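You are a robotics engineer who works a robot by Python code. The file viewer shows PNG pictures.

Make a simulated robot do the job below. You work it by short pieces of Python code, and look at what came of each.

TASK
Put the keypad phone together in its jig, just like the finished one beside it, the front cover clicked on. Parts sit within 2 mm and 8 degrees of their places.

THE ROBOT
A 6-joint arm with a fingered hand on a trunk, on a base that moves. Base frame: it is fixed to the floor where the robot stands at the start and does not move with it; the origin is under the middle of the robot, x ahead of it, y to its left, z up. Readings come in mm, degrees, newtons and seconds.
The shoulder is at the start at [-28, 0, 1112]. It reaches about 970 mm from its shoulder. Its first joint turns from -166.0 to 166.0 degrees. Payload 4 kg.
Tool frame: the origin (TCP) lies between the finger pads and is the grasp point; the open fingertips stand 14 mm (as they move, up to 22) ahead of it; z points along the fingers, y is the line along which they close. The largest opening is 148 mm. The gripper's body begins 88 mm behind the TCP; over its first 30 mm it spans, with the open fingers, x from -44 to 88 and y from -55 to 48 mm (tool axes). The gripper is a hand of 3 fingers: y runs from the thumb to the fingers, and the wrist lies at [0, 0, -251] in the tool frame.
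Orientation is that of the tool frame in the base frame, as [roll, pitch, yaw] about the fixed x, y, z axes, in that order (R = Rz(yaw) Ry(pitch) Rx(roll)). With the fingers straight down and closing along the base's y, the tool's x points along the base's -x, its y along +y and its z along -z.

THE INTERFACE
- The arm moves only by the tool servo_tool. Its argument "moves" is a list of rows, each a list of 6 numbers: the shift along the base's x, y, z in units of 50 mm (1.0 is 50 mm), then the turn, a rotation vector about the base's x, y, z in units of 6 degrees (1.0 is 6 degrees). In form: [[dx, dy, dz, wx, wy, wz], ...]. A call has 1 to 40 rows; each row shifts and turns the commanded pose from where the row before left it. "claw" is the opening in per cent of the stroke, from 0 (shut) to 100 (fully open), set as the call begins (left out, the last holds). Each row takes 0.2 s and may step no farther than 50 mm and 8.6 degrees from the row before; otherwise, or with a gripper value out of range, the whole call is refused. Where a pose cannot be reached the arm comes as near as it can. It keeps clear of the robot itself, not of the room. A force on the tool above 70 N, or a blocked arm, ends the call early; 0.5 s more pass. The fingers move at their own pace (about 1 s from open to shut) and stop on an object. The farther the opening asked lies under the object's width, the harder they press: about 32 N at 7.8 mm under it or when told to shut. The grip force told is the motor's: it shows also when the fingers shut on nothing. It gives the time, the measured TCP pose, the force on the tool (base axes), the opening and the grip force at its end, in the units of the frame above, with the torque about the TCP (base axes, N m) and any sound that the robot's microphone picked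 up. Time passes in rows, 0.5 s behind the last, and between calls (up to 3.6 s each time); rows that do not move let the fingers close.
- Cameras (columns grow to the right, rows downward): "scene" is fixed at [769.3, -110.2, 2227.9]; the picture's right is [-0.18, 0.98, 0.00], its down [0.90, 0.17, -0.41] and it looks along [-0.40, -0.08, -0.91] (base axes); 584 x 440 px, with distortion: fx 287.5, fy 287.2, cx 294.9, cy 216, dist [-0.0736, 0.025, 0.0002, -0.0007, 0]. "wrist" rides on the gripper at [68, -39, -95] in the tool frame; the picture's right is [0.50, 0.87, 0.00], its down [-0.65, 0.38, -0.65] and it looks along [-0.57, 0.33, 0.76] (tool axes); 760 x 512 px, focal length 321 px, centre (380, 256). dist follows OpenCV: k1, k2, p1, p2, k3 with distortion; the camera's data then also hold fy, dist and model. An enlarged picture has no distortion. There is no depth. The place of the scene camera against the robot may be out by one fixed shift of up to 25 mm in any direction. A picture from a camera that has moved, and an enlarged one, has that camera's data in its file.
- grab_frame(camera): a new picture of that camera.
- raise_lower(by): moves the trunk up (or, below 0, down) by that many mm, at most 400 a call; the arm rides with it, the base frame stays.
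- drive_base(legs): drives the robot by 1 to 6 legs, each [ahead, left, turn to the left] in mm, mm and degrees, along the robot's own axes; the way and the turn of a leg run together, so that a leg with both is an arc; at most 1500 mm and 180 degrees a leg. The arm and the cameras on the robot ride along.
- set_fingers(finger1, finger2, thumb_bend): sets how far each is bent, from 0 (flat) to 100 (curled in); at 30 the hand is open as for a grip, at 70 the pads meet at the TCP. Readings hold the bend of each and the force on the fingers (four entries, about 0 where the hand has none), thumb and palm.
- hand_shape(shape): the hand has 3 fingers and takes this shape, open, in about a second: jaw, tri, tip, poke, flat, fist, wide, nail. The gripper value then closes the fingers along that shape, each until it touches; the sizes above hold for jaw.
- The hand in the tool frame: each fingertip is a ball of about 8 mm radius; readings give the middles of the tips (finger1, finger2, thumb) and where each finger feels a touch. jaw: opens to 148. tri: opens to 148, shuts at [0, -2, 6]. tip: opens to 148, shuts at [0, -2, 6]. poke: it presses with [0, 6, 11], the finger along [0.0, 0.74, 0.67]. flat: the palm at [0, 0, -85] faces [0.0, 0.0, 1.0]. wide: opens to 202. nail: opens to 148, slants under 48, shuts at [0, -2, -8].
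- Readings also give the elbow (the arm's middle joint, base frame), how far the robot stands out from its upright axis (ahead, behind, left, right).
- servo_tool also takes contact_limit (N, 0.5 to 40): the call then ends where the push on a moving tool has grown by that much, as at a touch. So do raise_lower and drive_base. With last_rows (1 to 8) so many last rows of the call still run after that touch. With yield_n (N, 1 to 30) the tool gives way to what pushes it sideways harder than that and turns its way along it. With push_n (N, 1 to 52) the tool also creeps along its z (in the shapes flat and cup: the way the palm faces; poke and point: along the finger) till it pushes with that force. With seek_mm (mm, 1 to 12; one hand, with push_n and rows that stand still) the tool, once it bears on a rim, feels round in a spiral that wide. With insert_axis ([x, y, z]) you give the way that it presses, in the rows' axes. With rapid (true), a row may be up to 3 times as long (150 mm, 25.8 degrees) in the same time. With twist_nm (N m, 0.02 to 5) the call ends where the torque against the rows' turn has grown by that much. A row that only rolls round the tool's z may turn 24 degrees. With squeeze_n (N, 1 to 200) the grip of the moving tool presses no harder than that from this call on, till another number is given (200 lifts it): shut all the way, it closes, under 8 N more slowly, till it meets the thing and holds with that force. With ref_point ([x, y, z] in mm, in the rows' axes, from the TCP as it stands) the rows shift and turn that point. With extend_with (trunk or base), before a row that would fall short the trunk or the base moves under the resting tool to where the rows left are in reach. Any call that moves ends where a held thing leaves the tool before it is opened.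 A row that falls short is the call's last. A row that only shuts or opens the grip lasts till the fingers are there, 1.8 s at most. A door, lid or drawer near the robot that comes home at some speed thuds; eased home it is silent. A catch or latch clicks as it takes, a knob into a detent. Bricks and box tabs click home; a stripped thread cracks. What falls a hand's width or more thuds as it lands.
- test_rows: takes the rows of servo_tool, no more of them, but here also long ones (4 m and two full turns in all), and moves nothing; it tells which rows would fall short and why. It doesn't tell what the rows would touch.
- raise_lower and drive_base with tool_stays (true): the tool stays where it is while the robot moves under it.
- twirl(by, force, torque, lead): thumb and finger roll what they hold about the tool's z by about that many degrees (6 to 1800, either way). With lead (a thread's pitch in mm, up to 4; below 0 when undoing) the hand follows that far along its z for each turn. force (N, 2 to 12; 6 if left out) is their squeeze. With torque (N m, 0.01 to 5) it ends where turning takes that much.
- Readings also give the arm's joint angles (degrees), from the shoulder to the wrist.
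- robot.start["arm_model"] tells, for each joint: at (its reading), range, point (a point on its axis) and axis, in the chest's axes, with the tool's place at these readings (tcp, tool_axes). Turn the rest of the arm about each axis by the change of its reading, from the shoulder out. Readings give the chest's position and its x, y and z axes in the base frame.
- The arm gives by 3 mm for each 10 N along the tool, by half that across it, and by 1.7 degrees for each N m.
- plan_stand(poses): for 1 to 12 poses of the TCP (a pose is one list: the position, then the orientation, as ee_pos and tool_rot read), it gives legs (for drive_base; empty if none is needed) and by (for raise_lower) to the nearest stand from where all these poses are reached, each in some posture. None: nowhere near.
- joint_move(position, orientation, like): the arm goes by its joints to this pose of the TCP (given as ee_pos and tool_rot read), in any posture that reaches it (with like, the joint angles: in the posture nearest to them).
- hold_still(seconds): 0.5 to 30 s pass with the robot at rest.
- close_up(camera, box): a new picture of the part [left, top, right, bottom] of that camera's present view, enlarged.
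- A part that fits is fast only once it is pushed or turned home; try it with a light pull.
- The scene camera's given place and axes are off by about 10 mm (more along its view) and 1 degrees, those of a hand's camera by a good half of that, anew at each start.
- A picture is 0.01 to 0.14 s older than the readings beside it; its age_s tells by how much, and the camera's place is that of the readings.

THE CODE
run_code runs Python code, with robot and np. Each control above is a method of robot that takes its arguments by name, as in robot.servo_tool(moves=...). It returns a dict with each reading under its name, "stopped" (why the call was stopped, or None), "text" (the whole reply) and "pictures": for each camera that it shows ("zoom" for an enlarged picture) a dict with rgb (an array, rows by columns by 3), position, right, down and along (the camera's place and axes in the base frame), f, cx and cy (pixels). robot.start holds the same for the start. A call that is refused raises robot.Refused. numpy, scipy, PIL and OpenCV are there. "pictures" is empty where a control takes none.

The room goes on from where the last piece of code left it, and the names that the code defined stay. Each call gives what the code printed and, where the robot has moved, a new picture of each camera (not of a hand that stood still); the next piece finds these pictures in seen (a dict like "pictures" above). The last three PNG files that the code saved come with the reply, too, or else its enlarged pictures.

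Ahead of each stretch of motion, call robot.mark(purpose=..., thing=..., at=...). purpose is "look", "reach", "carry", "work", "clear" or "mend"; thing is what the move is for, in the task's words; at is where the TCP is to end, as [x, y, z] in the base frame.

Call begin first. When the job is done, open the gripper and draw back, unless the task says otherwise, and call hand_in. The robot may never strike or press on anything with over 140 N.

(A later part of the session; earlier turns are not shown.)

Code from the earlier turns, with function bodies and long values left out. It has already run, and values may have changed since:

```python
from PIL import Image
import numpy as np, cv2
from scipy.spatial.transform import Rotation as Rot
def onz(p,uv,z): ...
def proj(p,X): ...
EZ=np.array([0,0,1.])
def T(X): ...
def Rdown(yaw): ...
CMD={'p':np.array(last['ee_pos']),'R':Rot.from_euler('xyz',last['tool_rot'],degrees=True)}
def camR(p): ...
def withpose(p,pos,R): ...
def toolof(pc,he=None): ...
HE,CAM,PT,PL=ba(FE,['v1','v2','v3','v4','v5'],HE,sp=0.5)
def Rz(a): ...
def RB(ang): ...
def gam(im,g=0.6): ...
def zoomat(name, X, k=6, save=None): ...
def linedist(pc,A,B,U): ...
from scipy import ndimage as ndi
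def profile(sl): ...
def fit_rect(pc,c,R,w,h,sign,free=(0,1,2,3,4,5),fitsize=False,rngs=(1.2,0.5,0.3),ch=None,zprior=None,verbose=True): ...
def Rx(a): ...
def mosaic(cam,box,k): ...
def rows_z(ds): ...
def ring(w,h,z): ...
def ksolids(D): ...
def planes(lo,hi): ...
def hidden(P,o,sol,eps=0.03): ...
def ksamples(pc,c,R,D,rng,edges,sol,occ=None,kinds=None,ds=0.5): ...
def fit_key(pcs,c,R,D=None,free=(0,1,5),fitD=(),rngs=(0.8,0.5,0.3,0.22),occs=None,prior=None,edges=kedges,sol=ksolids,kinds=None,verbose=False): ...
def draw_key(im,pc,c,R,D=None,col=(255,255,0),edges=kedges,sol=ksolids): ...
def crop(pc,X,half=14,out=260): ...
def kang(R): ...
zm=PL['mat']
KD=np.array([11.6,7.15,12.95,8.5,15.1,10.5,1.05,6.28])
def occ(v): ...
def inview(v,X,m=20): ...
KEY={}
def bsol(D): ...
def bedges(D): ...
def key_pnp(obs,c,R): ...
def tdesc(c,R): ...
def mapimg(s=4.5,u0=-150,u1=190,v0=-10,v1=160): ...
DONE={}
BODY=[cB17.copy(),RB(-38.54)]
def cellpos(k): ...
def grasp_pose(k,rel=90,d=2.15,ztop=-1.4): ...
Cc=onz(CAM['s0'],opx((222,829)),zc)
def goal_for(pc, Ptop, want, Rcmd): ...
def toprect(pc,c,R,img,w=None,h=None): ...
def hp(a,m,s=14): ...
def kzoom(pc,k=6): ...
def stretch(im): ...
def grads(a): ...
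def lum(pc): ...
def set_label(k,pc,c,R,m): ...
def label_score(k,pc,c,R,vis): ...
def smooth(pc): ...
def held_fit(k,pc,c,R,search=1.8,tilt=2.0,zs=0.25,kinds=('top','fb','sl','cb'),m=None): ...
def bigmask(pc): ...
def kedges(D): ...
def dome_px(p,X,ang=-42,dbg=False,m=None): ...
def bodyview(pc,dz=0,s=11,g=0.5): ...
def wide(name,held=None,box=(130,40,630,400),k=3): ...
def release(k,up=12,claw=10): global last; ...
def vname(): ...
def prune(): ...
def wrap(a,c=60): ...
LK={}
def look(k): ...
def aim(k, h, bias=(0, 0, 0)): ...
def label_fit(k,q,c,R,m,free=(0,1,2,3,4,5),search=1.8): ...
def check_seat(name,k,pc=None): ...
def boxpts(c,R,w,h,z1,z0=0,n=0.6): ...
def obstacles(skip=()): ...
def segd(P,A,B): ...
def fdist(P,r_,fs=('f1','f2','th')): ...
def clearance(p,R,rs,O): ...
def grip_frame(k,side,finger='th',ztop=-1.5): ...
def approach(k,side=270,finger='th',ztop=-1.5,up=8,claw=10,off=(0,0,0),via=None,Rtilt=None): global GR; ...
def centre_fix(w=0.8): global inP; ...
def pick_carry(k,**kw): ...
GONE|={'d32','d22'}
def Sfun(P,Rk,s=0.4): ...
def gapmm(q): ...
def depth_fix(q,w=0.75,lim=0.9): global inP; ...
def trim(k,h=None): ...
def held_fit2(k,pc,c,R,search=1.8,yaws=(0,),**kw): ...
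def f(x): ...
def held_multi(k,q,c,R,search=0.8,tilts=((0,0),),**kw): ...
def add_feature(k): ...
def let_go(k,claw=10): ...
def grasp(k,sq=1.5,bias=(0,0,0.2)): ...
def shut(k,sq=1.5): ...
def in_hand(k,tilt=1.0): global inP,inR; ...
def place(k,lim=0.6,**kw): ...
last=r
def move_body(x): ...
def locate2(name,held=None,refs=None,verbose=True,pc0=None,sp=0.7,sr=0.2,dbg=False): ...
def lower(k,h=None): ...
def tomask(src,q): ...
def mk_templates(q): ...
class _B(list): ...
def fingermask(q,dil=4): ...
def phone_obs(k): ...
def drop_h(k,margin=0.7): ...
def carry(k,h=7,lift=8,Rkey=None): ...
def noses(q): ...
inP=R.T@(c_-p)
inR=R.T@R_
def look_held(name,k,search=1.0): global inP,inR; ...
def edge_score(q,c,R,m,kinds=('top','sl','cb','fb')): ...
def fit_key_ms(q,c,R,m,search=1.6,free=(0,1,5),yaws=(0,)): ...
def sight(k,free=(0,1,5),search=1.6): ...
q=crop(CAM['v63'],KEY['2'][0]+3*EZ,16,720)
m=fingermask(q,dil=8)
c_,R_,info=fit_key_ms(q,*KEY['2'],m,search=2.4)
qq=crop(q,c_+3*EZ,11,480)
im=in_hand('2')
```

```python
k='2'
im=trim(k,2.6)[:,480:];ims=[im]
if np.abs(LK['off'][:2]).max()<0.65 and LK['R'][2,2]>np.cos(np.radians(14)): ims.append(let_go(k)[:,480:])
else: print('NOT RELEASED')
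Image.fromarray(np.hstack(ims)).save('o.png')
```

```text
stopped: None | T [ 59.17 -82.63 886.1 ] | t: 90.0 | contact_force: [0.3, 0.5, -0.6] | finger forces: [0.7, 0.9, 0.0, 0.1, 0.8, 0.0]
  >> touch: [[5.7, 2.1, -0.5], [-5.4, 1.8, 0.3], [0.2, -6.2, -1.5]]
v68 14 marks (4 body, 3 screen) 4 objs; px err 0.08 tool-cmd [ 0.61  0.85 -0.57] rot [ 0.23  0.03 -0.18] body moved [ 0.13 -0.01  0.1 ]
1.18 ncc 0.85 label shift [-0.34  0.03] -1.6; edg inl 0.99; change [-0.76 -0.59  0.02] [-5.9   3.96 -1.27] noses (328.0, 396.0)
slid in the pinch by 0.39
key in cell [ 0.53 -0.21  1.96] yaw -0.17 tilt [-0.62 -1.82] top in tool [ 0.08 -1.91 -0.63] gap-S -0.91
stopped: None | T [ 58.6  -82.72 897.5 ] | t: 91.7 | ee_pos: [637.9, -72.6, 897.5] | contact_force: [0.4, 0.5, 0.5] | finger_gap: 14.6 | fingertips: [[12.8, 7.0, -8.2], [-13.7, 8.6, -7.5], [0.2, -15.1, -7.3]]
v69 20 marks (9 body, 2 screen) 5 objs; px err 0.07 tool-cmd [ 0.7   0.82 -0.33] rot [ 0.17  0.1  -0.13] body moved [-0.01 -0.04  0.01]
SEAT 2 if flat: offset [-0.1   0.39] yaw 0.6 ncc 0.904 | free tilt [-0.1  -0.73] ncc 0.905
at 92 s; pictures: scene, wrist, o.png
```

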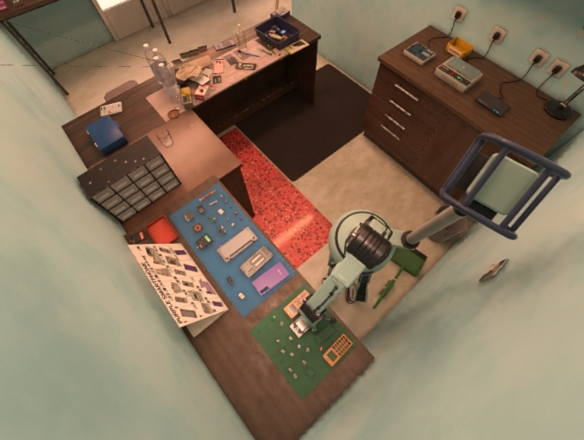

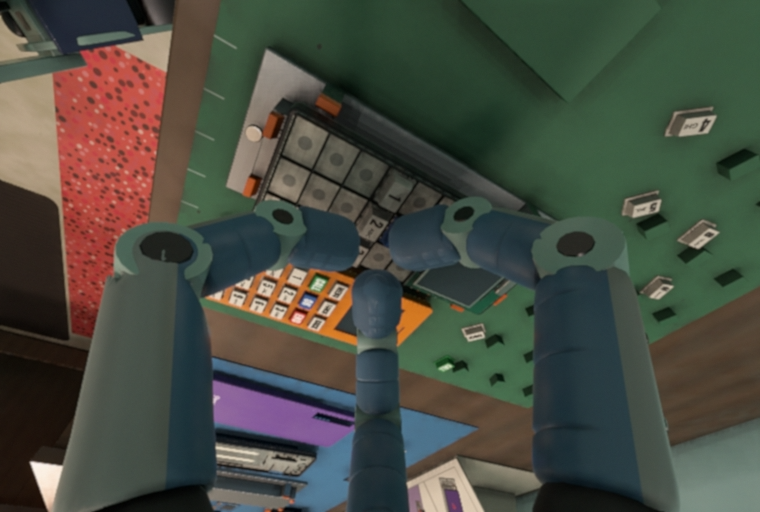

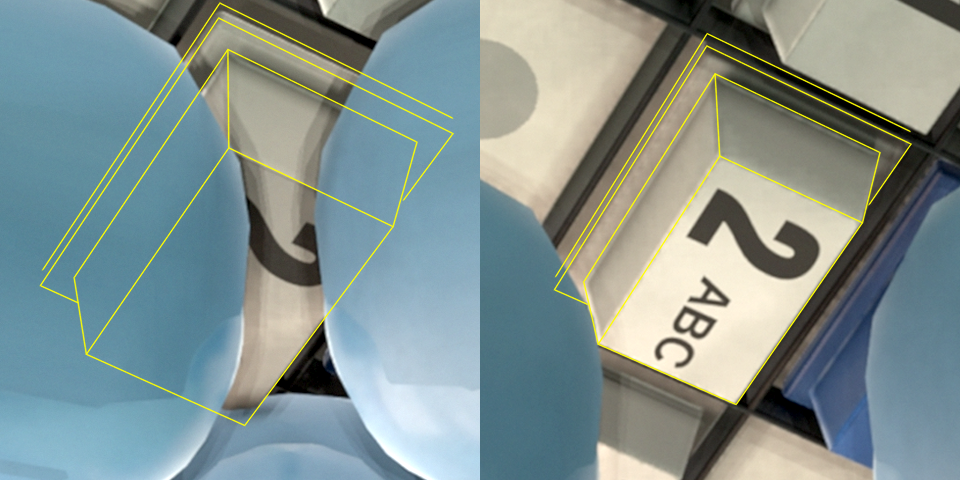

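```python
def padview(name,X,k=5,r=22,keys=None,size=700):
    q=zoomat(name,X,k=k);qq=crop(q,X,r,size);im=stretch(qq['rgb']);im2=im.copy()
    for kk in (keys or DONE): draw_key(im2,qq,cellpos(kk),BODY[1])
    return np.hstack([im,im2])
Image.fromarray(padview('v69',cellpos('OK')*0.6+0.4*cellpos('2')+3*EZ,k=6,r=18)).save('o.png')
```

```text
at 92 s; pictures: o.png
```

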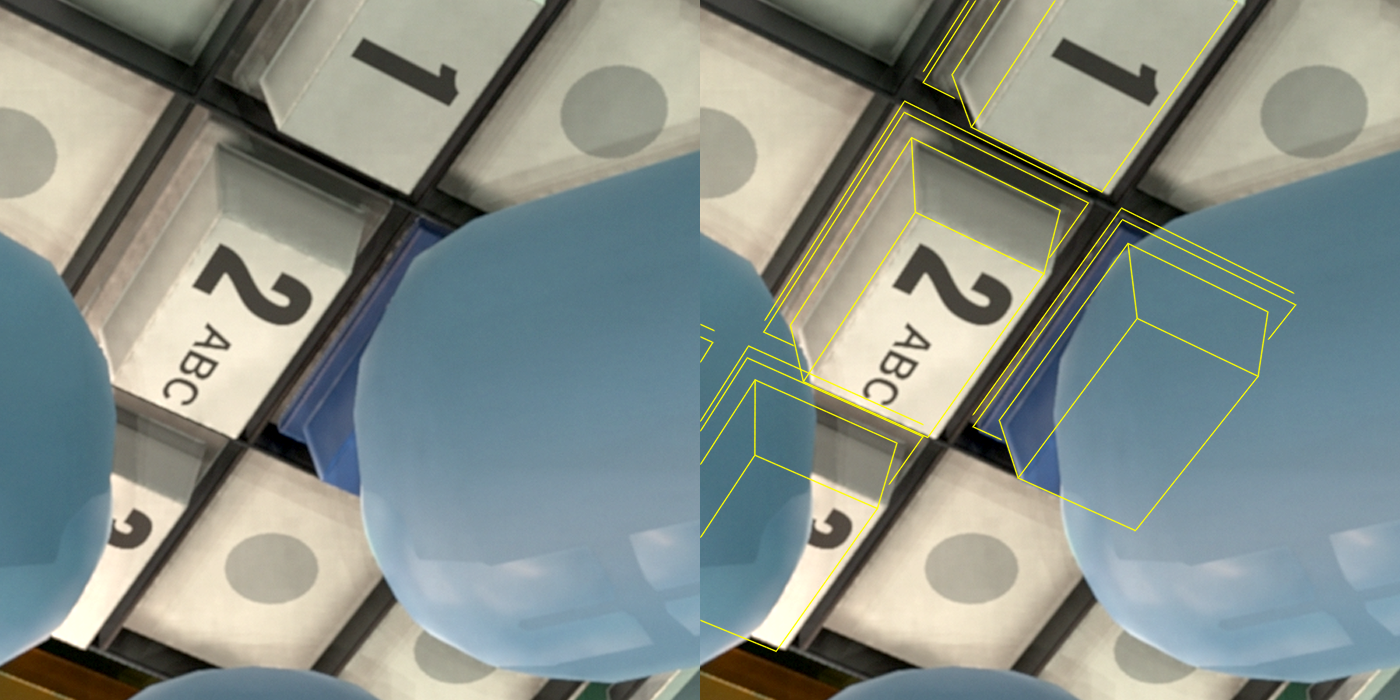

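```python
def opts(k,rs=(10.5,12,15)):
    O=obstacles((k,))
    for side in (270,90,180,0):
        g,Rg,want,yaw=grip_frame(k,side);print(k,side,'yaw(th)',round(yaw),clearance(g,Rg.as_matrix(),rs,O),end=' | ')
    print()
for k in KEY:
    if k not in DONE and k not in ('BACK','*'): opts(k)
k='0'
im=approach(k);Image.fromarray(im).save('o.png')
```

```text
MENU 270 yaw(th) 38 (-1.2, '*') | MENU 90 yaw(th) 218 (5.5, 'blk4') | MENU 180 yaw(th) -52 (6.5, '*') | MENU 0 yaw(th) 128 (-1.6, '*') | 
# 270 yaw(th) 68 (-3.2, 'blk6') | # 90 yaw(th) -112 (-4.6, 'blk6') | # 180 yaw(th) -22 (-4.6, 'blk6') | # 0 yaw(th) 158 (0.1, 'blk6') | 
8 270 yaw(th) 61 (-4.6, 'blk5') | 8 90 yaw(th) -119 (-1.9, 'blk5') | 8 180 yaw(th) -29 (-4.6, 'blk5') | 8 0 yaw(th) 151 (-2.1, 'blk5') | 
0 270 yaw(th) 54 (0.9, 'riser') | 0 90 yaw(th) 234 (-3.0, 'blk8') | 0 180 yaw(th) -36 (0.1, 'riser') | 0 0 yaw(th) 144 (-1.8, 'blk8') | 
5 270 yaw(th) 11 (-4.2, 'blk9') | 5 90 yaw(th) 191 (-4.6, 'blk9') | 5 180 yaw(th) -79 (-0.5, 'blk9') | 5 0 yaw(th) 101 (-4.6, 'blk9') | 
7 270 yaw(th) 51 (-9.3, 'jig') | 7 90 yaw(th) 231 (-4.6, 'blk10') | 7 180 yaw(th) -39 (-6.8, 'jig') | 7 0 yaw(th) 141 (-4.6, 'blk10') | 
TORCH 270 yaw(th) 15 (-4.6, 'blk15') | TORCH 90 yaw(th) 195 (-2.6, 'blk15') | TORCH 180 yaw(th) -75 (-0.1, 'fin') | TORCH 0 yaw(th) 105 (-4.6, 'blk15') | 
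CALL 270 yaw(th) 37 (-4.6, 'blk12') | CALL 90 yaw(th) 217 (-4.6, 'blk12') | CALL 180 yaw(th) -53 (-1.0, 'blk12') | CALL 0 yaw(th) 127 (-4.6, 'blk12') | 
END 270 yaw(th) 177 (3.4, 'blk8') | END 90 yaw(th) -3 (-1.3, '4') | END 180 yaw(th) 87 (1.1, 'blk8') | END 0 yaw(th) -93 (-2.5, '4') | 
4 270 yaw(th) -1 (-0.4, 'blk8') | 4 90 yaw(th) 179 (-1.5, 'END') | 4 180 yaw(th) -91 (5.2, '5') | 4 0 yaw(th) 89 (-2.4, 'END') | 
stopped: None | T [-66.23  63.99 863.4 ] | t: 93.6 | tool_rot: [-179.6, 0.0, 53.8] | contact_force: [-0.8, 0.2, 0.1] | finger_gap: 14.6 | joint angles: [20.2, 40.0, 0.0, 87.8, 4.4, 44.7, 13.4]
v70 5 marks (0 body, 0 screen) 19 objs; px err 0.21 tool-cmd [ 0.6   1.19 -0.34] rot [ 0.18 -0.14 -0.11] body moved 
edge score 302 runner-up 204
key moved in map [-0.01 -0.11  0.  ] -0.47 inl 0.87 top in tool [ 0.57 -3.29  6.17]
at 94 s; pictures: scene, wrist, o.png
```

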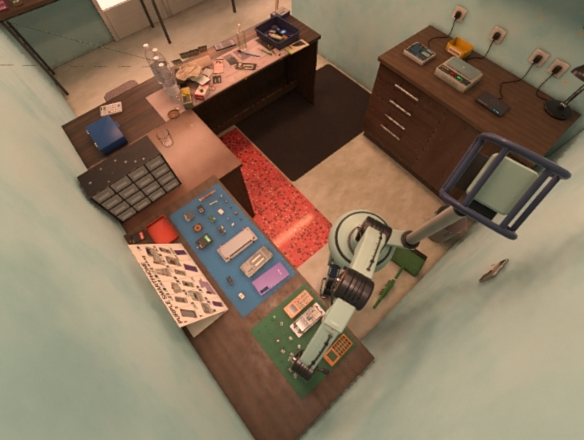

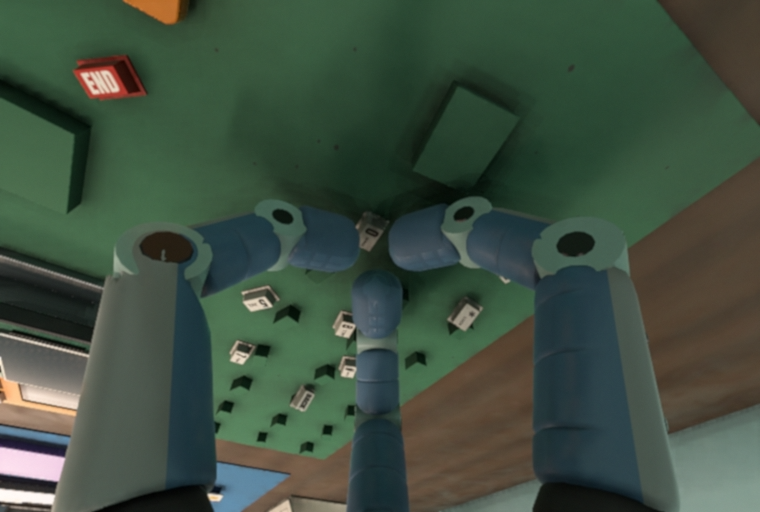

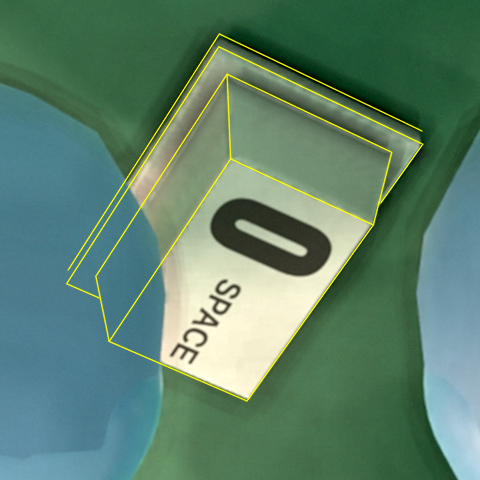

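```python
def grab_place(k,bias=(0,0,0.0),do_place=True,**kw):
    im=grasp(k,bias=bias)
    if im is None: return
    GR['im']=im;depth_fix(GR['qz'],w=0.5);top=inP+KD[7]*inR[:,2];tl=np.degrees(np.arccos(min(1,abs(inR[2,2]))));print('tilt in hand',round(tl,1))
    Image.fromarray(im).save('o.png')
    if do_place and tl<4 and -2.4<top[2]<-0.5 and min(np.array(last['finger forces'])[[0,1,4]])>0.6: place(k,**kw)
    else: print('NOT CARRIED')
grab_place('0')
```

```text
stopped: None | T [-66.17  63.13 854.8 ] | t: 94.4 | contact_force: [0.1, 0.0, -0.1] | finger forces: [0.0, 0.0, 0.0, 0.0, 0.0, 0.0]
stopped: None | T [-66.17  63.13 855.3 ] | t: 95.3 | contact_force: [-0.3, 0.1, 0.7] | finger_gap: 5.5 | finger forces: [2.1, 2.1, 0.0, 0.1, 1.4, 0.0] | fingertips: [[10.5, 6.1, -8.9], [-10.5, 5.3, -8.0], [0.4, -11.0, -7.7]]
  >> touch: [[5.3, 2.5, -1.3], [-5.2, 1.3, -1.3], [-0.3, -6.4, -1.0]]
v71 4 marks (0 body, 0 screen) 19 objs; px err 0.25 tool-cmd [ 1.13  0.87 -0.28] rot [ 0.17 -0.03 -0.03] body moved 
1.4 ncc 0.92 label shift [ 0.24 -0.15] -0.6; edg inl 0.98; change [ 0.26 -0.14  0.01] [-0.02 -0.34 -0.18]
top in tool [ 0.2  -1.83 -1.45] noses (322.0, 411.0) gap-S -0.1
gap says dz 0.06 top in tool now [ 0.17 -1.82 -1.42]
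tilt in hand 0.5
stopped: None | T [  59.92 -118.44  890.7 ] | t: 97.7 | contact_force: [0.5, 1.2, -0.4] | finger_gap: 6.3 | finger forces: [1.1, 1.1, 0.0, 0.1, 1.1, 0.0] | joint angles: [29.8, 16.0, 0.0, 132.2, 11.0, 25.1, -1.6]
  >> touch: [[5.8, 1.9, -0.4], [-6.1, 1.4, 0.3], [0.4, -6.0, -0.1]]
v72 14 marks (7 body, 2 screen) 4 objs; px err 0.08 tool-cmd [0.92 0.57 0.26] rot [ 0.09  0.08 -0.28] body moved [-0.01  0.12  0.01]
1.34 ncc 0.95 label shift [-0.09  0.03] 1.9; edge inl 1.00; change [-0.13 -0.22  0.  ] [-1.35  0.07 -0.02] noses (322.0, 409.0)
key in cell [0.4  0.44 7.67] yaw 0.24 tilt [0.08 1.5 ] top in tool [ 0.3  -1.89 -1.42] gap-S -0.28
release height 3.7
stopped: None | T [  59.71 -119.13  886.5 ] | t: 98.4 | contact_force: [-0.3, -0.5, 0.0] | finger forces: [1.0, 1.1, 0.0, 0.0, 1.1, 0.0]
  >> touch: [[5.9, 2.2, 0.2], [-6.1, 2.2, -0.1], [0.0, -6.0, -1.1]]
v73 14 marks (7 body, 2 screen) 5 objs; px err 0.07 tool-cmd [ 0.89  0.39 -0.6 ] rot [ 0.09 -0.05 -0.39] body moved [-0.02  0.02  0.01]
1.35 ncc 0.95 label shift [0.03 0.09] 1.1; edges  inl 0.99; change [-0.   -0.04  0.  ] [-0.58 -0.03 -0.17] noses (322.0, 409.0)
key in cell [0.35 0.33 3.42] yaw 0.06 tilt [-0.03  2.22] top in tool [ 0.31 -1.87 -1.42] gap-S -0.29
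stopped: None | T [  58.76 -118.61  900.4 ] | t: 100.0 | ee_pos: [610.1, -49.9, 900.4] | contact_force: [-0.1, 0.0, -0.1] | finger_gap: 13.4 | fingertips: [[13.8, 8.1, -8.4], [-14.7, 8.6, -8.8], [0.4, -14.9, -8.2]]
v74 13 marks (6 body, 3 screen) 6 objs; px err 0.09 tool-cmd [ 0.88  0.14 -0.49] rot [ 0.01  0.08 -0.31] body moved [ 0.01 -0.05 -0.02]
SEAT 0 if flat: offset [0.38 0.32] yaw -1.0 ncc 0.992 | free tilt [-0.12  0.19] ncc 0.993
at 100 s; pictures: scene, wrist, o.png
```

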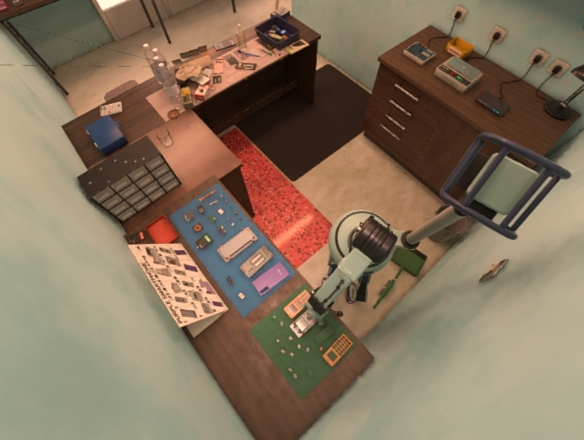

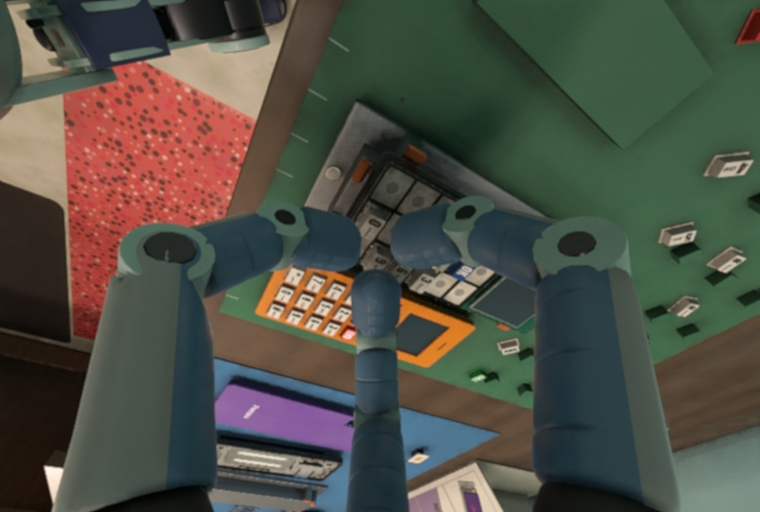

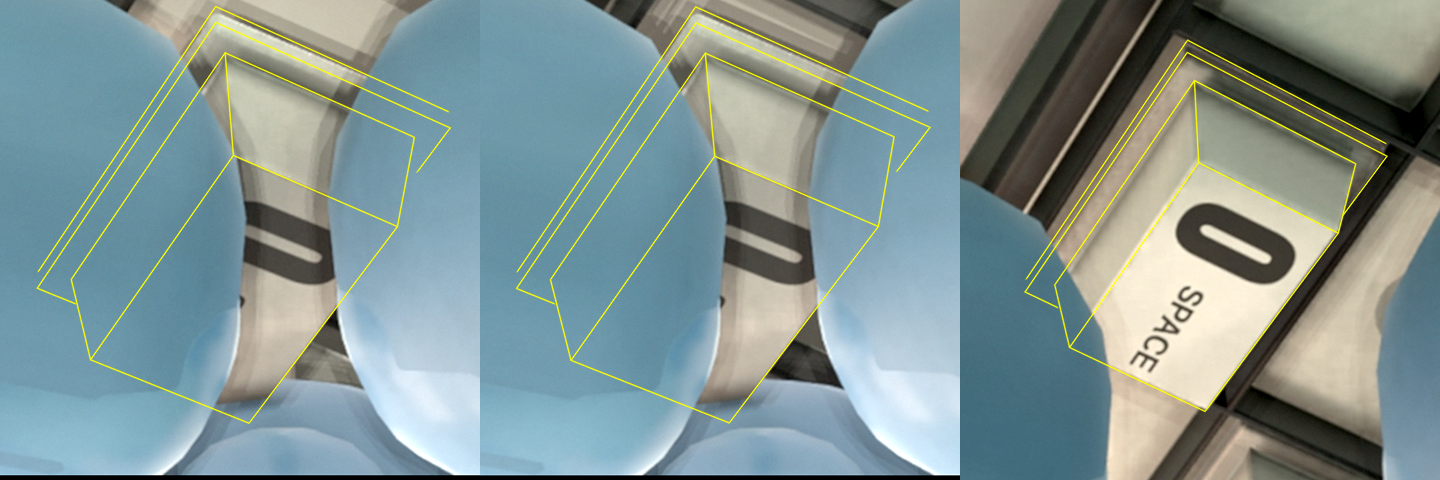

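```python
k='END'
im=approach(k);Image.fromarray(im).save('o.png')
```

```text
stopped: None | T [-66.09  17.45 863.8 ] | t: 104.1 | tool_rot: [-180.0, 0.0, 177.0] | contact_force: [0.8, -0.6, -1.1] | finger_gap: 13.4 | joint angles: [18.4, 34.9, 0.0, 98.7, 4.1, 38.6, -108.1]
v75 6 marks (0 body, 0 screen) 7 objs; px err 0.14 tool-cmd [-0.14  1.17 -0.1 ] rot [ 0.05 -0.08 -0.03] body moved 
edge score 16 runner-up 15
key moved in map [-3.67 -1.15  0.  ] 27.7 inl 0.82 top in tool [-0.33  2.18  6.4 ]
at 104 s; pictures: scene, wrist, o.png
```

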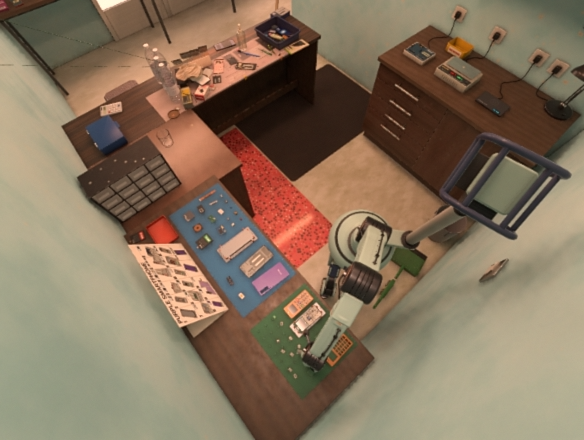

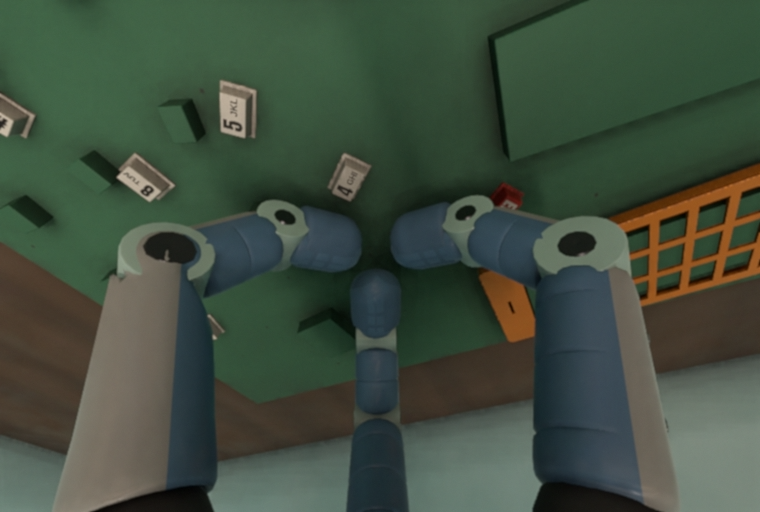

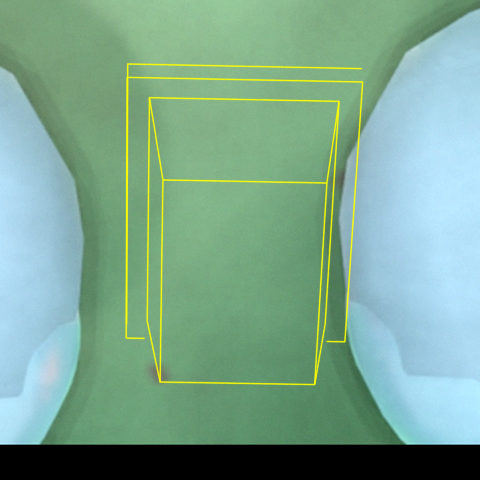

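```python
def wide2world(pc,uv,z):
    d=pc['along']+(uv[0]-380)/321*pc['right']+(uv[1]-256)/321*pc['down'];return pc['position']+d*(z-pc['position'][2])/d[2]
print(T(wide2world(CAM['v75'],(508,198),zm+3)))
print([v for v in CAM if v[0]=='v'])
for v in CAM:
    if v[0]!='v': continue
    pc=CAM[v];a=pc['rgb'].astype(int);red=(a[...,0]>1.9*a[...,1])&(a[...,0]>1.9*a[...,2])&(a[...,0]>70)
    lab,n=ndi.label(ndi.binary_closing(red,iterations=4))
    for i in range(1,n+1):
        yy,xx=np.nonzero(lab==i)
        if len(xx)<60: continue
        X=T(onz(pc,(xx.mean(),yy.mean()),zm+3))
        if -150<X[0]<0 and -80<X[1]<80: print(v,len(xx),X.round(1))
q=zoomat('v75',wide2world(CAM['v75'],(508,198),zm+3),k=6);Image.fromarray(stretch(q['rgb'])).save('o.png')
```

```text
[-69.27 -34.09 853.65]
['v1', 'v2', 'v3', 'v4', 'v5', 'v6', 'v9', 'v10', 'v11', 'v12', 'v14', 'v15', 'v16', 'v17', 'v18', 'v72', 'v73', 'v74', 'v75']
v1 839 [-60.7  18.1 853.6]
v2 107 [-97.7 -77.4 853.6]
v2 86 [-99.2 -55.7 853.6]
v2 97 [-101.1  -26.8  853.6]
v2 685 [-61.1  17.  853.6]
v3 171 [-147.9  -53.1  853.6]
v3 86 [-149.2  -34.6  853.6]
v3 1569 [-62.6  15.9 853.6]
v3 106 [-130.2  -19.6  853.6]
v4 119 [-134.5  -73.   853.6]
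v4 388 [-149.8  -46.2  853.6]
v4 1685 [-61.9  15.8 853.6]
v5 67 [-135.4  -72.6  853.6]
v5 1856 [-61.9  15.9 853.6]
v6 288 [-103.5  -38.4  853.6]
v6 72 [-105.   -17.3  853.6]
v6 1396 [-61.1  16.7 853.6]
v9 97 [-97.9 -71.3 853.6]
v9 229 [-100.6  -33.   853.6]
v9 1075 [-61.5  16.9 853.6]
v18 105 [-121.7  -26.7  853.6]
v18 373 [-77.4 -24.4 853.6]
v18 1512 [-69.5 -32.  853.6]
v75 1850 [-69.1 -35.5 853.6]
v75 67 [-72.3 -33.  853.6]
v75 460 [-98.5 -79.  853.6]
at 104 s; pictures: o.png
```

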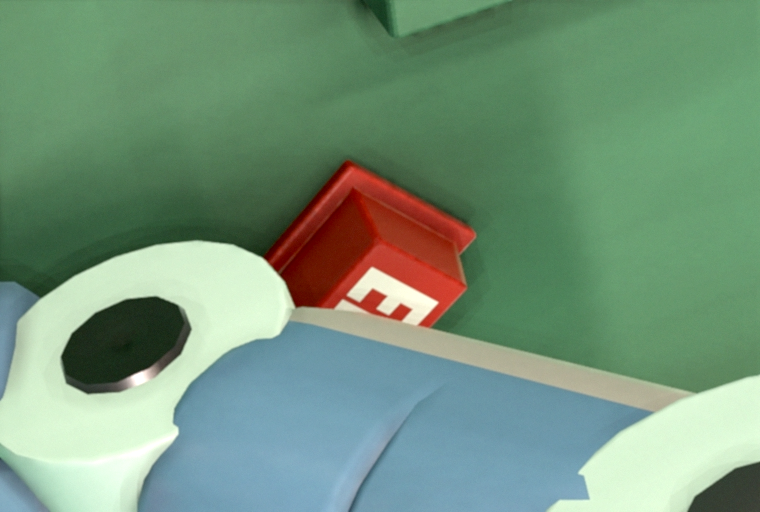

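```python
print([ (j.get('range')) for j in robot.start['arm_model']['joints']] if isinstance(robot.start['arm_model'],dict) and 'joints' in robot.start['arm_model'] else robot.start['arm_model'])
qE=q;m=fingermask(qE,dil=8)
# corners of the top face seen in the enlarged picture
A=onz(qE,(378,238),zm+KD[7]);B=onz(qE,(466,288),zm+KD[7]);C=onz(qE,(322,306),zm+KD[7])
print(T(A),T(B),np.linalg.norm(A-B),T(C))
ex=(C-A)/np.linalg.norm(C-A);ey=np.cross(EZ,ex);print(ey@(B-A))
c0=(A+B)/2+ex*KD[0]/2-KD[7]*EZ;R0=np.c_[ex,ey,EZ]
mm=m.copy();mm[305:]=True;mm[240:,:285]=True
c_,R_,info=fit_key_ms(qE,c0,R0,mm,search=0.8);print(T(c_),wrap(kang(R_)+39.5))
im=stretch(qE['rgb']);draw_key(im,qE,c_,R_)
q18=crop(CAM['v18'],c_+3*EZ,14,512);im2=stretch(q18['rgb']);draw_key(im2,q18,c_,R_)
Image.fromarray(np.hstack([im,im2])).save('o.png')
KEY['END']=(c_,R_);opts('END');opts('4')
```

```text
{'at': [57.17, 3.47, 0.0, 97.98, 7.27, 74.13, -148.9], 'range': [[-164.0, 164.0], [-84.0, 118.0], [0.0, 0.0], [2.0, 147.0], [-164.0, 164.0], [-115.0, 115.0], [-172.0, 172.0]], 'point': [[30.0, 0.0, -167.5], [30.0, 0.0, 0.0], [33.7, -5.7, 112.1], [62.9, -50.9, 371.4], [125.7, -148.4, 386.7], [250.6, -341.9, 340.1], [260.7, -341.9, 270.8]], 'axis': [[0.0, 0.0, -1.0], [0.8403, 0.5422, 0.0], [0.0, 0.0, 0.0], [0.8403, 0.5422, 0.0], [0.5314, -0.8235, -0.1985], [0.8471, 0.5167, 0.124], [0.1449, 0.0, -0.9894]], 'slides': [False, False, False, False, False, False, False], 'tcp': [286.9, -341.9, 92.0], 'tool_axes': [[-0.9894, -0.0002, -0.1449], [-0.0001, 1.0, 0.0], [0.1449, 0.0, -0.9894]]}
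[-65.56 -33.57 856.93] [-71.32 -37.89 856.93] 7.200388580970811 [-68.97 -29.62 856.93]
7.183612247966763
edge score 189 runner-up 132
[-72.2  -31.22 850.65] 128.14892321894104
END 270 yaw(th) 179 (-4.1, 'cover') | END 90 yaw(th) -1 (-2.3, 'cover') | END 180 yaw(th) 89 (-4.3, 'cover') | END 0 yaw(th) -91 (1.7, 'cover') | 
4 270 yaw(th) -1 (-0.4, 'blk8') | 4 90 yaw(th) 179 (2.0, '5') | 4 180 yaw(th) -91 (5.2, '5') | 4 0 yaw(th) 89 (2.7, 'blk8') |
at 104 s; pictures: o.png
```

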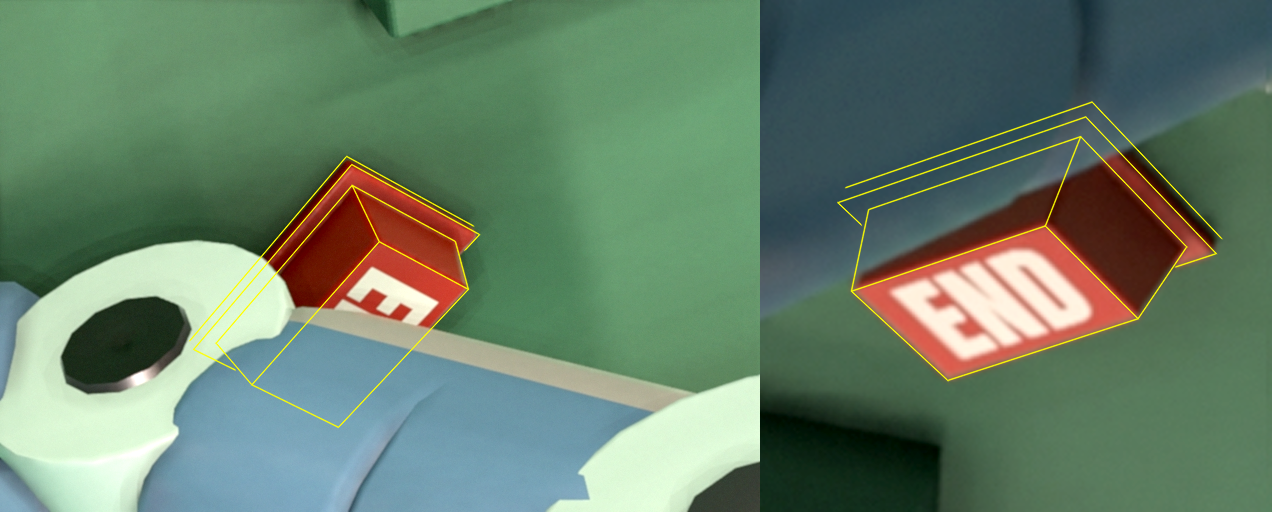

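```python
pc=CAM['v75']
P1=wide2world(pc,(508,158),zm+8);P2=wide2world(pc,(494,39),zm+8);P3=wide2world(pc,(755,81),zm+8)
print(T(P1),T(P2),T(P3),np.linalg.norm(P1-P2))
e1=(P3-P1)/np.linalg.norm(P3-P1);ang=np.degrees(np.arctan2(-e1[1],-e1[0]));print(ang)
wd=np.linalg.norm(P1-P2);BRIS=((P1+P2)/2+e1*46-8*EZ,RB(ang),wd,92)
_obs0=obstacles
def obstacles(skip=()):
    return _obs0(skip)+[('bodyriser',boxpts(BRIS[0],BRIS[1],BRIS[2],BRIS[3],8,n=1.2))]
opts('END');opts('4')
k='END'
for dy in (-20,-10,0,10,20):
    g,Rg,want,yaw=grip_frame(k,0,'f2');R2=Rot.from_euler('z',dy,degrees=True)*Rg
    print(dy,yaw,[ (o[0],clearance(g,R2.as_matrix(),(10.5,12,15),[o])[0]) for o in obstacles((k,)) if o[0] in('cover','bodyriser')])
```

```text
[-50.46 -35.66 858.65] [-16.12 -37.78 858.65] [ -56.02 -102.9   858.65] 34.40326885826932
-44.22689013161314
END 270 yaw(th) 179 (-4.1, 'cover') | END 90 yaw(th) -1 (-3.6, 'bodyriser') | END 180 yaw(th) 89 (-4.3, 'cover') | END 0 yaw(th) -91 (-0.4, 'bodyriser') | 
4 270 yaw(th) -1 (-0.4, 'blk8') | 4 90 yaw(th) 179 (2.0, '5') | 4 180 yaw(th) -91 (5.2, '5') | 4 0 yaw(th) 89 (2.7, 'blk8') | 
-20 148.64892321894104 [('cover', -1.8), ('bodyriser', -3.4)]
-10 148.64892321894104 [('cover', -0.8), ('bodyriser', -2.7)]
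0 148.64892321894104 [('cover', 1.7), ('bodyriser', -0.4)]
10 148.64892321894104 [('cover', -1.3), ('bodyriser', 2.3)]
20 148.64892321894104 [('cover', -2.8), ('bodyriser', 5.1)]
at 104 s; pictures: none, as the robot has not moved
```

```python
k='END'
g,Rg,want,yaw=grip_frame(k,0,'f2');Rt=Rot.from_euler('z',3,degrees=True)
mid=(CMD['p']+g+8*EZ)/2+4*EZ
im=approach(k,side=0,finger='f2',Rtilt=Rt,claw=10,via=[(mid,Rdown(164))]);Image.fromarray(im).save('o.png')
```

```text
stopped: None | T [-73.61 -31.13 863.8 ] | t: 105.5 | tool_rot: [-179.8, 0.2, 152.0] | contact_force: [-0.3, 0.2, 0.2] | finger_gap: 13.4 | joint angles: [15.4, 30.3, 0.0, 108.4, 3.6, 33.2, -79.9]
v76 4 marks (0 body, 0 screen) 6 objs; px err 0.14 tool-cmd [0.06 0.69 0.24] rot [-0.03 -0.01 -0.45] body moved 
edge score 464 runner-up 345
key moved in map [-0.06  0.16  0.  ] -0.12 inl 0.9 top in tool [0.24 0.4  6.74]
at 106 s; pictures: scene, wrist, o.png
```

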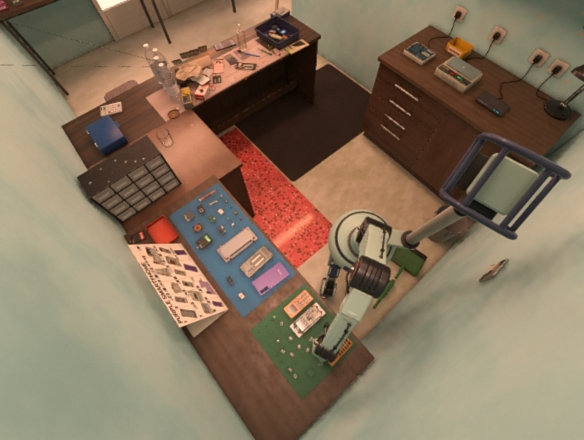

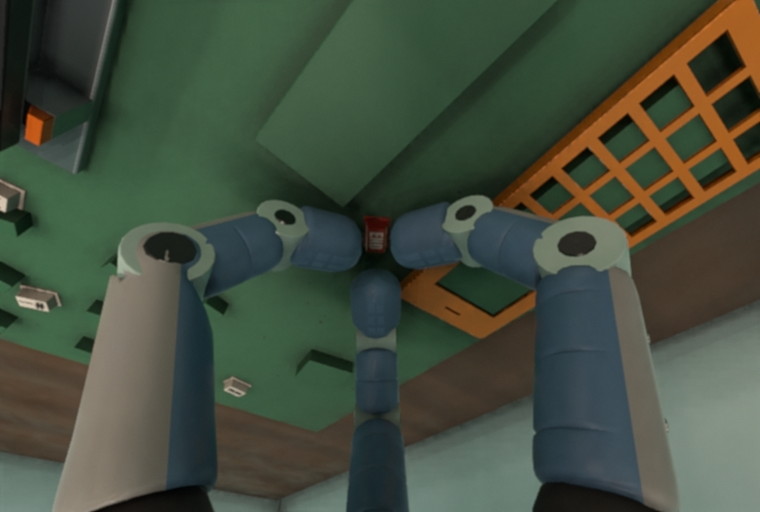

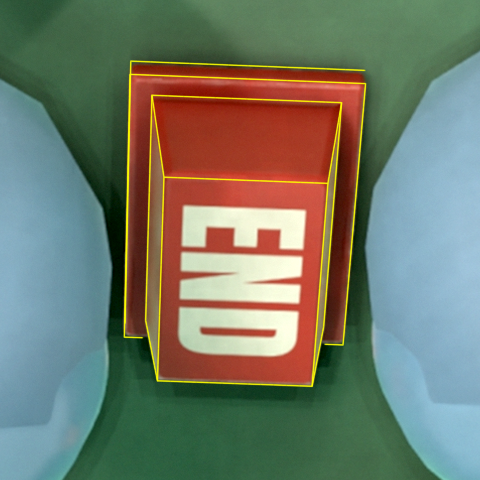

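```python
pc=CAM['v76'];q=withpose(robot.close_up(camera='wrist',box=[200,60,760,440])['pictures']['zoom'],pc['position'],camR(pc))
im=gam(q['rgb'],0.8).copy()
def poly(im,q,X,col=(255,255,0)):
    Xs=np.vstack([np.linspace(X[i],X[(i+1)%len(X)],20) for i in range(len(X))]);cv2.polylines(im,[np.round(proj(q,Xs)*16).astype(np.int32)],True,col,1,cv2.LINE_AA,4)
poly(im,q,Cc*[1,1,0]+860*EZ+ring(58,134,0)@RB(-35.5).T);poly(im,q,BRIS[0]+ring(BRIS[2],BRIS[3],8)@BRIS[1].T)
Image.fromarray(cv2.resize(im,None,fx=1.6,fy=1.6)).save('o.png')
c,R=KEY['END'];p,Rt_=toolof(pc);g=c+KD[7]*EZ-Rt_@GR['want']
print([ (o[0],clearance(g,Rt_,(10.5,12,15),[o])[0]) for o in obstacles(('END',)) if o[0] in('cover','bodyriser')])
```

```text
[('cover', 0.7), ('bodyriser', 0.5)]
at 106 s; pictures: o.png
```

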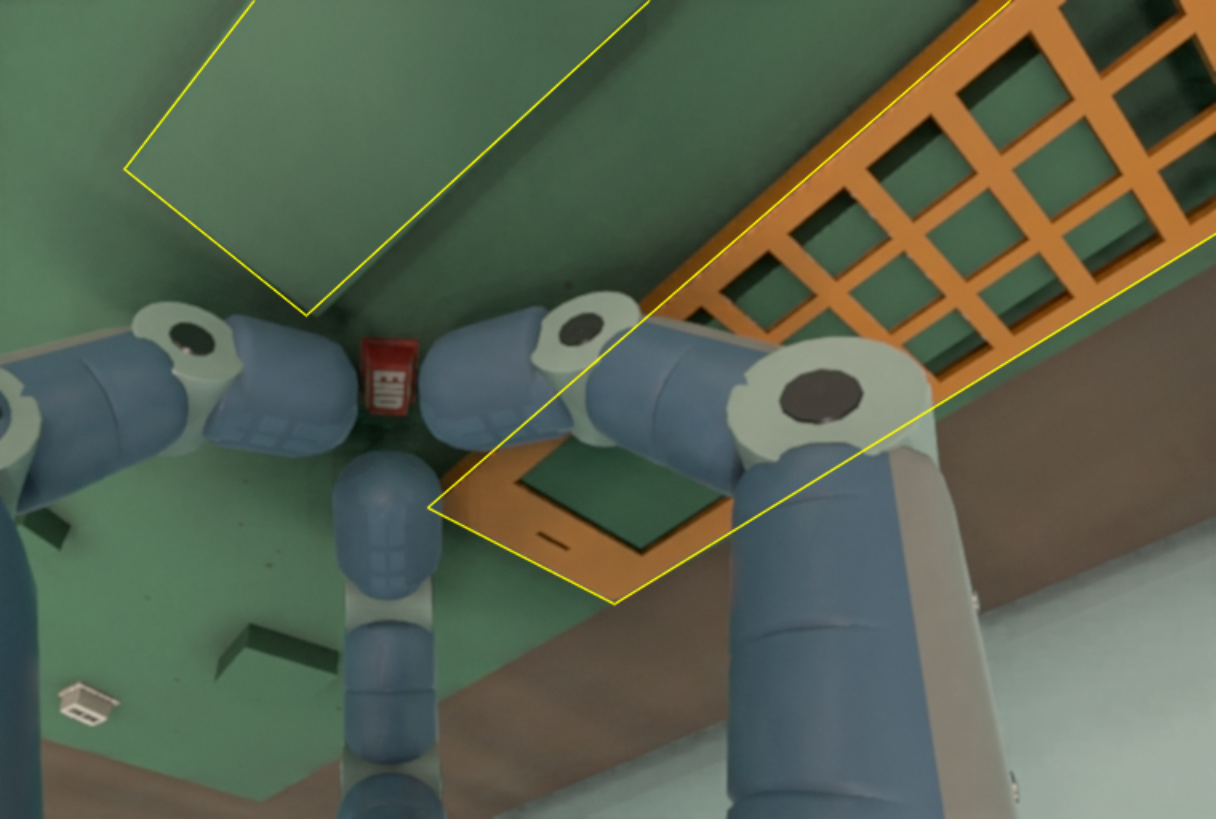

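```python
im=grasp('END',bias=(0,0,0.1))
if im is not None: Image.fromarray(im).save('o.png');print(inR)
```

```text
stopped: None | T [-73.56 -33.55 855.9 ] | t: 106.4 | contact_force: [1.0, 0.1, -0.7] | finger forces: [0.1, 0.0, 0.1, 0.0, 0.1, 0.0]
stopped: None | T [-73.57 -33.69 856.  ] | t: 107.1 | contact_force: [-0.5, 0.1, -0.4] | finger_gap: 5.5 | finger forces: [1.9, 1.8, 0.1, 0.0, 1.4, 0.0] | fingertips: [[10.8, 6.1, -6.3], [-9.8, 5.3, -8.2], [-0.6, -11.2, -7.7]]
  >> touch: [[6.4, 1.9, -1.2], [-4.0, 5.0, -0.6], [4.7, -5.9, -0.8]]
v77 3 marks (0 body, 0 screen) 7 objs; px err 0.04 tool-cmd [0.11 0.01 0.35] rot [-0.02  0.03 -0.43] body moved 
1.19 ncc 0.93 label shift [-0.33  1.14] -1.4; edg inl 0.96; change [-0.31  1.16  0.01] [ 0.15 -0.53 -2.22]
top in tool [-0.11  0.92 -1.3 ] noses (333.0, 427.0) gap-S 0.39
[[-0.91  0.41  0.  ]
 [ 0.41  0.91 -0.01]
 [-0.01 -0.01 -1.  ]]
at 107 s; pictures: scene, wrist, o.png
```

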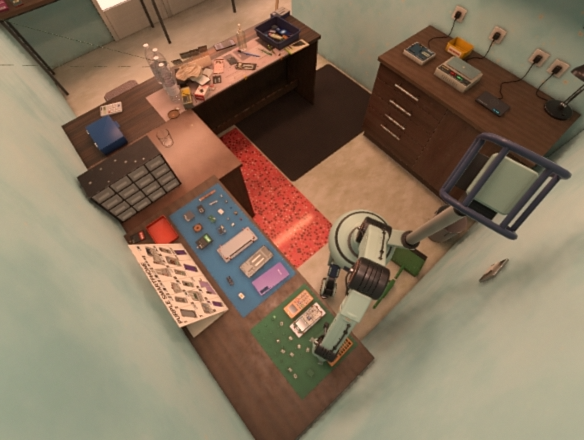

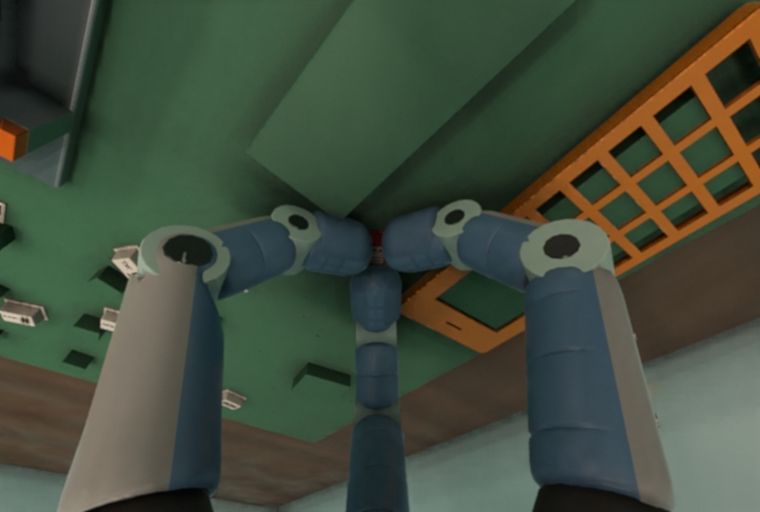

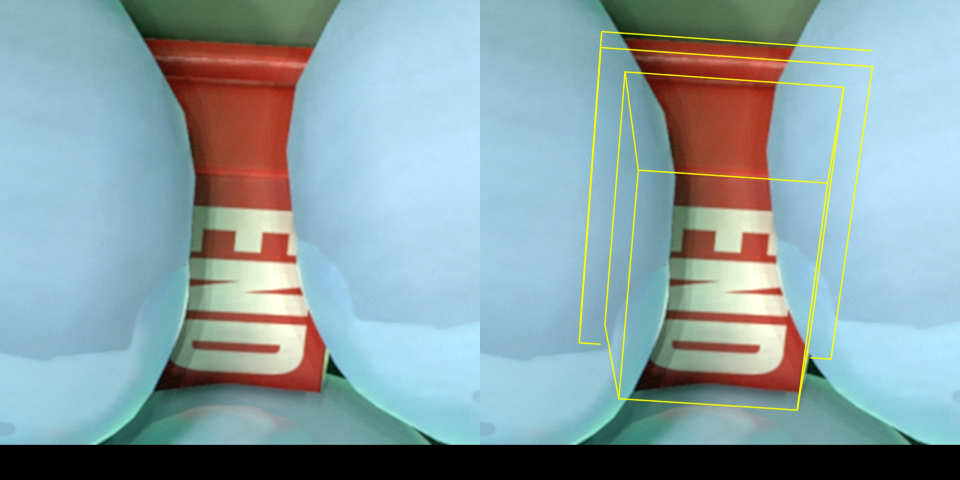

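```python
GR['g0']=0.3
place('END')
```

```text
stopped: None | T [ 74.1 -71.5 890.3] | t: 111.0 | contact_force: [0.3, 0.8, 0.8] | finger_gap: 5.4 | finger forces: [1.2, 1.2, 0.0, 0.0, 1.1, 0.1] | joint angles: [33.2, 20.4, 0.0, 123.8, 10.6, 29.6, 21.1]
  >> touch: [[6.8, 1.0, 0.0], [-3.4, 5.0, -0.5], [3.1, -6.1, 0.2]]
v78 18 marks (10 body, 3 screen) 1 objs; px err 0.09 tool-cmd [ 0.07 -0.54  0.25] rot [ 0.16 -0.03  0.05] body moved [ 0.01 -0.11  0.  ]
1.12 ncc 0.65 label shift [-0.48  0.04] 4.7; edge inl 1.00; change [-0.1   0.1   0.01] [ 0.41 -3.74  5.67] noses (331.0, 419.0)
slid in the pinch by 0.26
key in cell [-0.7  -0.13  7.44] yaw 5.56 tilt [ 2.44 -0.59] top in tool [ 0.04  0.91 -1.08] gap-S -0.61
release height 3.0
stopped: None | T [ 73.61 -69.96 886.7 ] | t: 111.8 | contact_force: [0.3, -0.4, -0.8] | finger forces: [1.2, 1.3, 0.0, 0.0, 1.1, 0.1]
  >> touch: [[6.7, 1.3, 0.2], [-4.2, 4.8, 0.4], [3.3, -6.6, 0.2]]
v79 17 marks (10 body, 3 screen) 1 objs; px err 0.08 tool-cmd [-0.1   0.15 -0.34] rot [ 0.07  0.16 -0.2 ] body moved [-0.11 -0.06  0.05]
1.12 ncc 0.93 label shift [-0.06  0.02] -0.3; edg inl 1.00; change [-0.13  0.05  0.  ] [0.4  0.52 1.78] noses (331.0, 419.0)
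key in cell [-0.48  0.47  2.98] yaw 2.03 tilt [ 2.81 -1.18] top in tool [ 0.11  0.89 -1.08] gap-S -0.25
stopped: None | T [ 74.97 -71.29 900.4 ] | t: 113.4 | ee_pos: [636.3, -92.5, 900.4] | contact_force: [0.6, -0.2, -0.2] | finger_gap: 13.7 | fingertips: [[13.0, 8.7, -8.4], [-12.6, 8.2, -7.6], [-0.6, -14.6, -8.9]]
v80 17 marks (11 body, 3 screen) 0 objs; px err 0.09 tool-cmd [ 0.64 -0.4   0.16] rot [ 0.08  0.15 -0.07] body moved [-0.01  0.01 -0.  ]
SEAT END if flat: offset [-0.25 -0.29] yaw 0.1 ncc 0.995 | free tilt [-0.03 -0.08] ncc 0.995
at 113 s; pictures: scene, wrist, o.png
```

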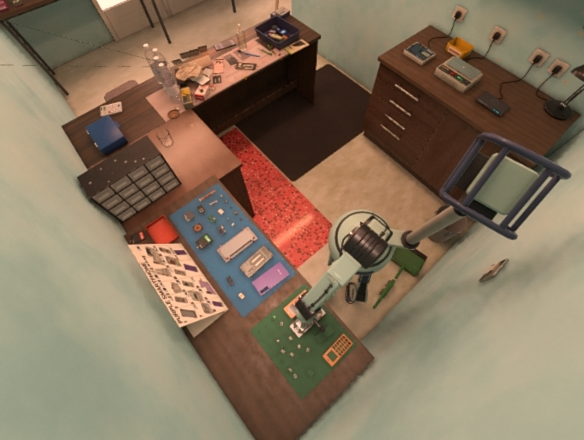

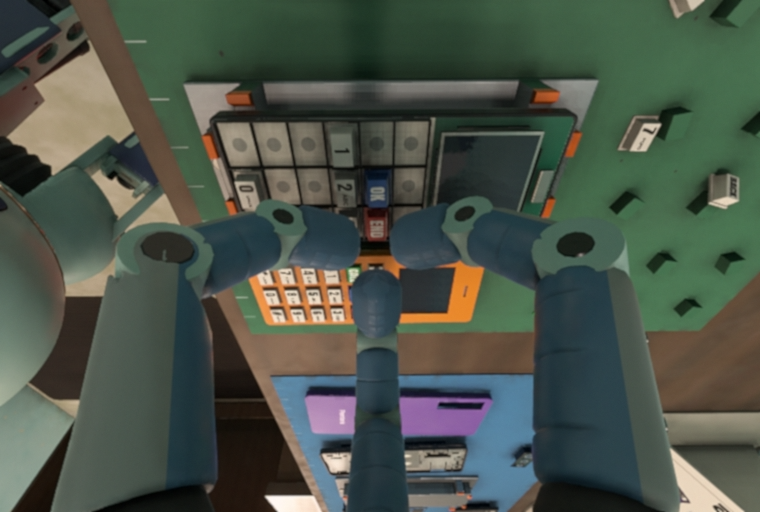

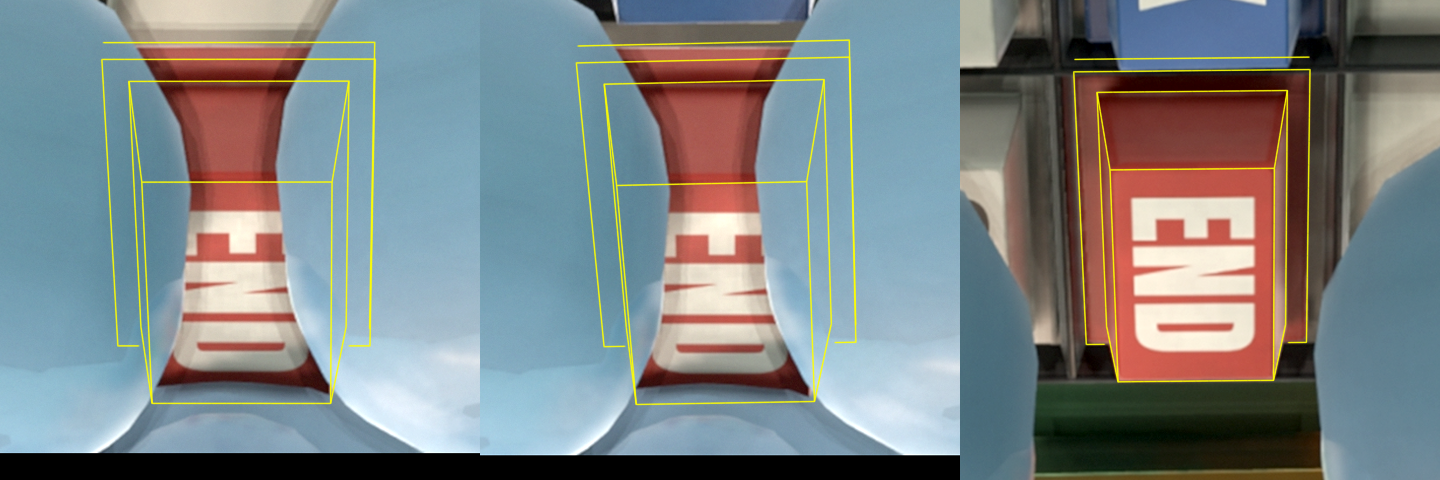

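```python
k='4'
im=approach(k,side=0,finger='f2');Image.fromarray(im).save('o.png')
```

```text
stopped: None | T [-38.02  16.09 864.1 ] | t: 115.7 | tool_rot: [179.7, 0.1, -31.4] | contact_force: [-0.6, -0.1, 0.6] | finger_gap: 13.7 | joint angles: [21.1, 33.8, 0.0, 101.2, 4.5, 37.4, 97.3]
v81 7 marks (0 body, 0 screen) 5 objs; px err 0.14 tool-cmd [ 0.66 -0.7   0.24] rot [-0.09  0.17  0.13] body moved 
edge score 439 runner-up 335
key moved in map [ 0.12 -0.13  0.  ] -0.08 inl 0.88 top in tool [ 0.37 -0.33  6.74]
at 116 s; pictures: scene, wrist, o.png
```

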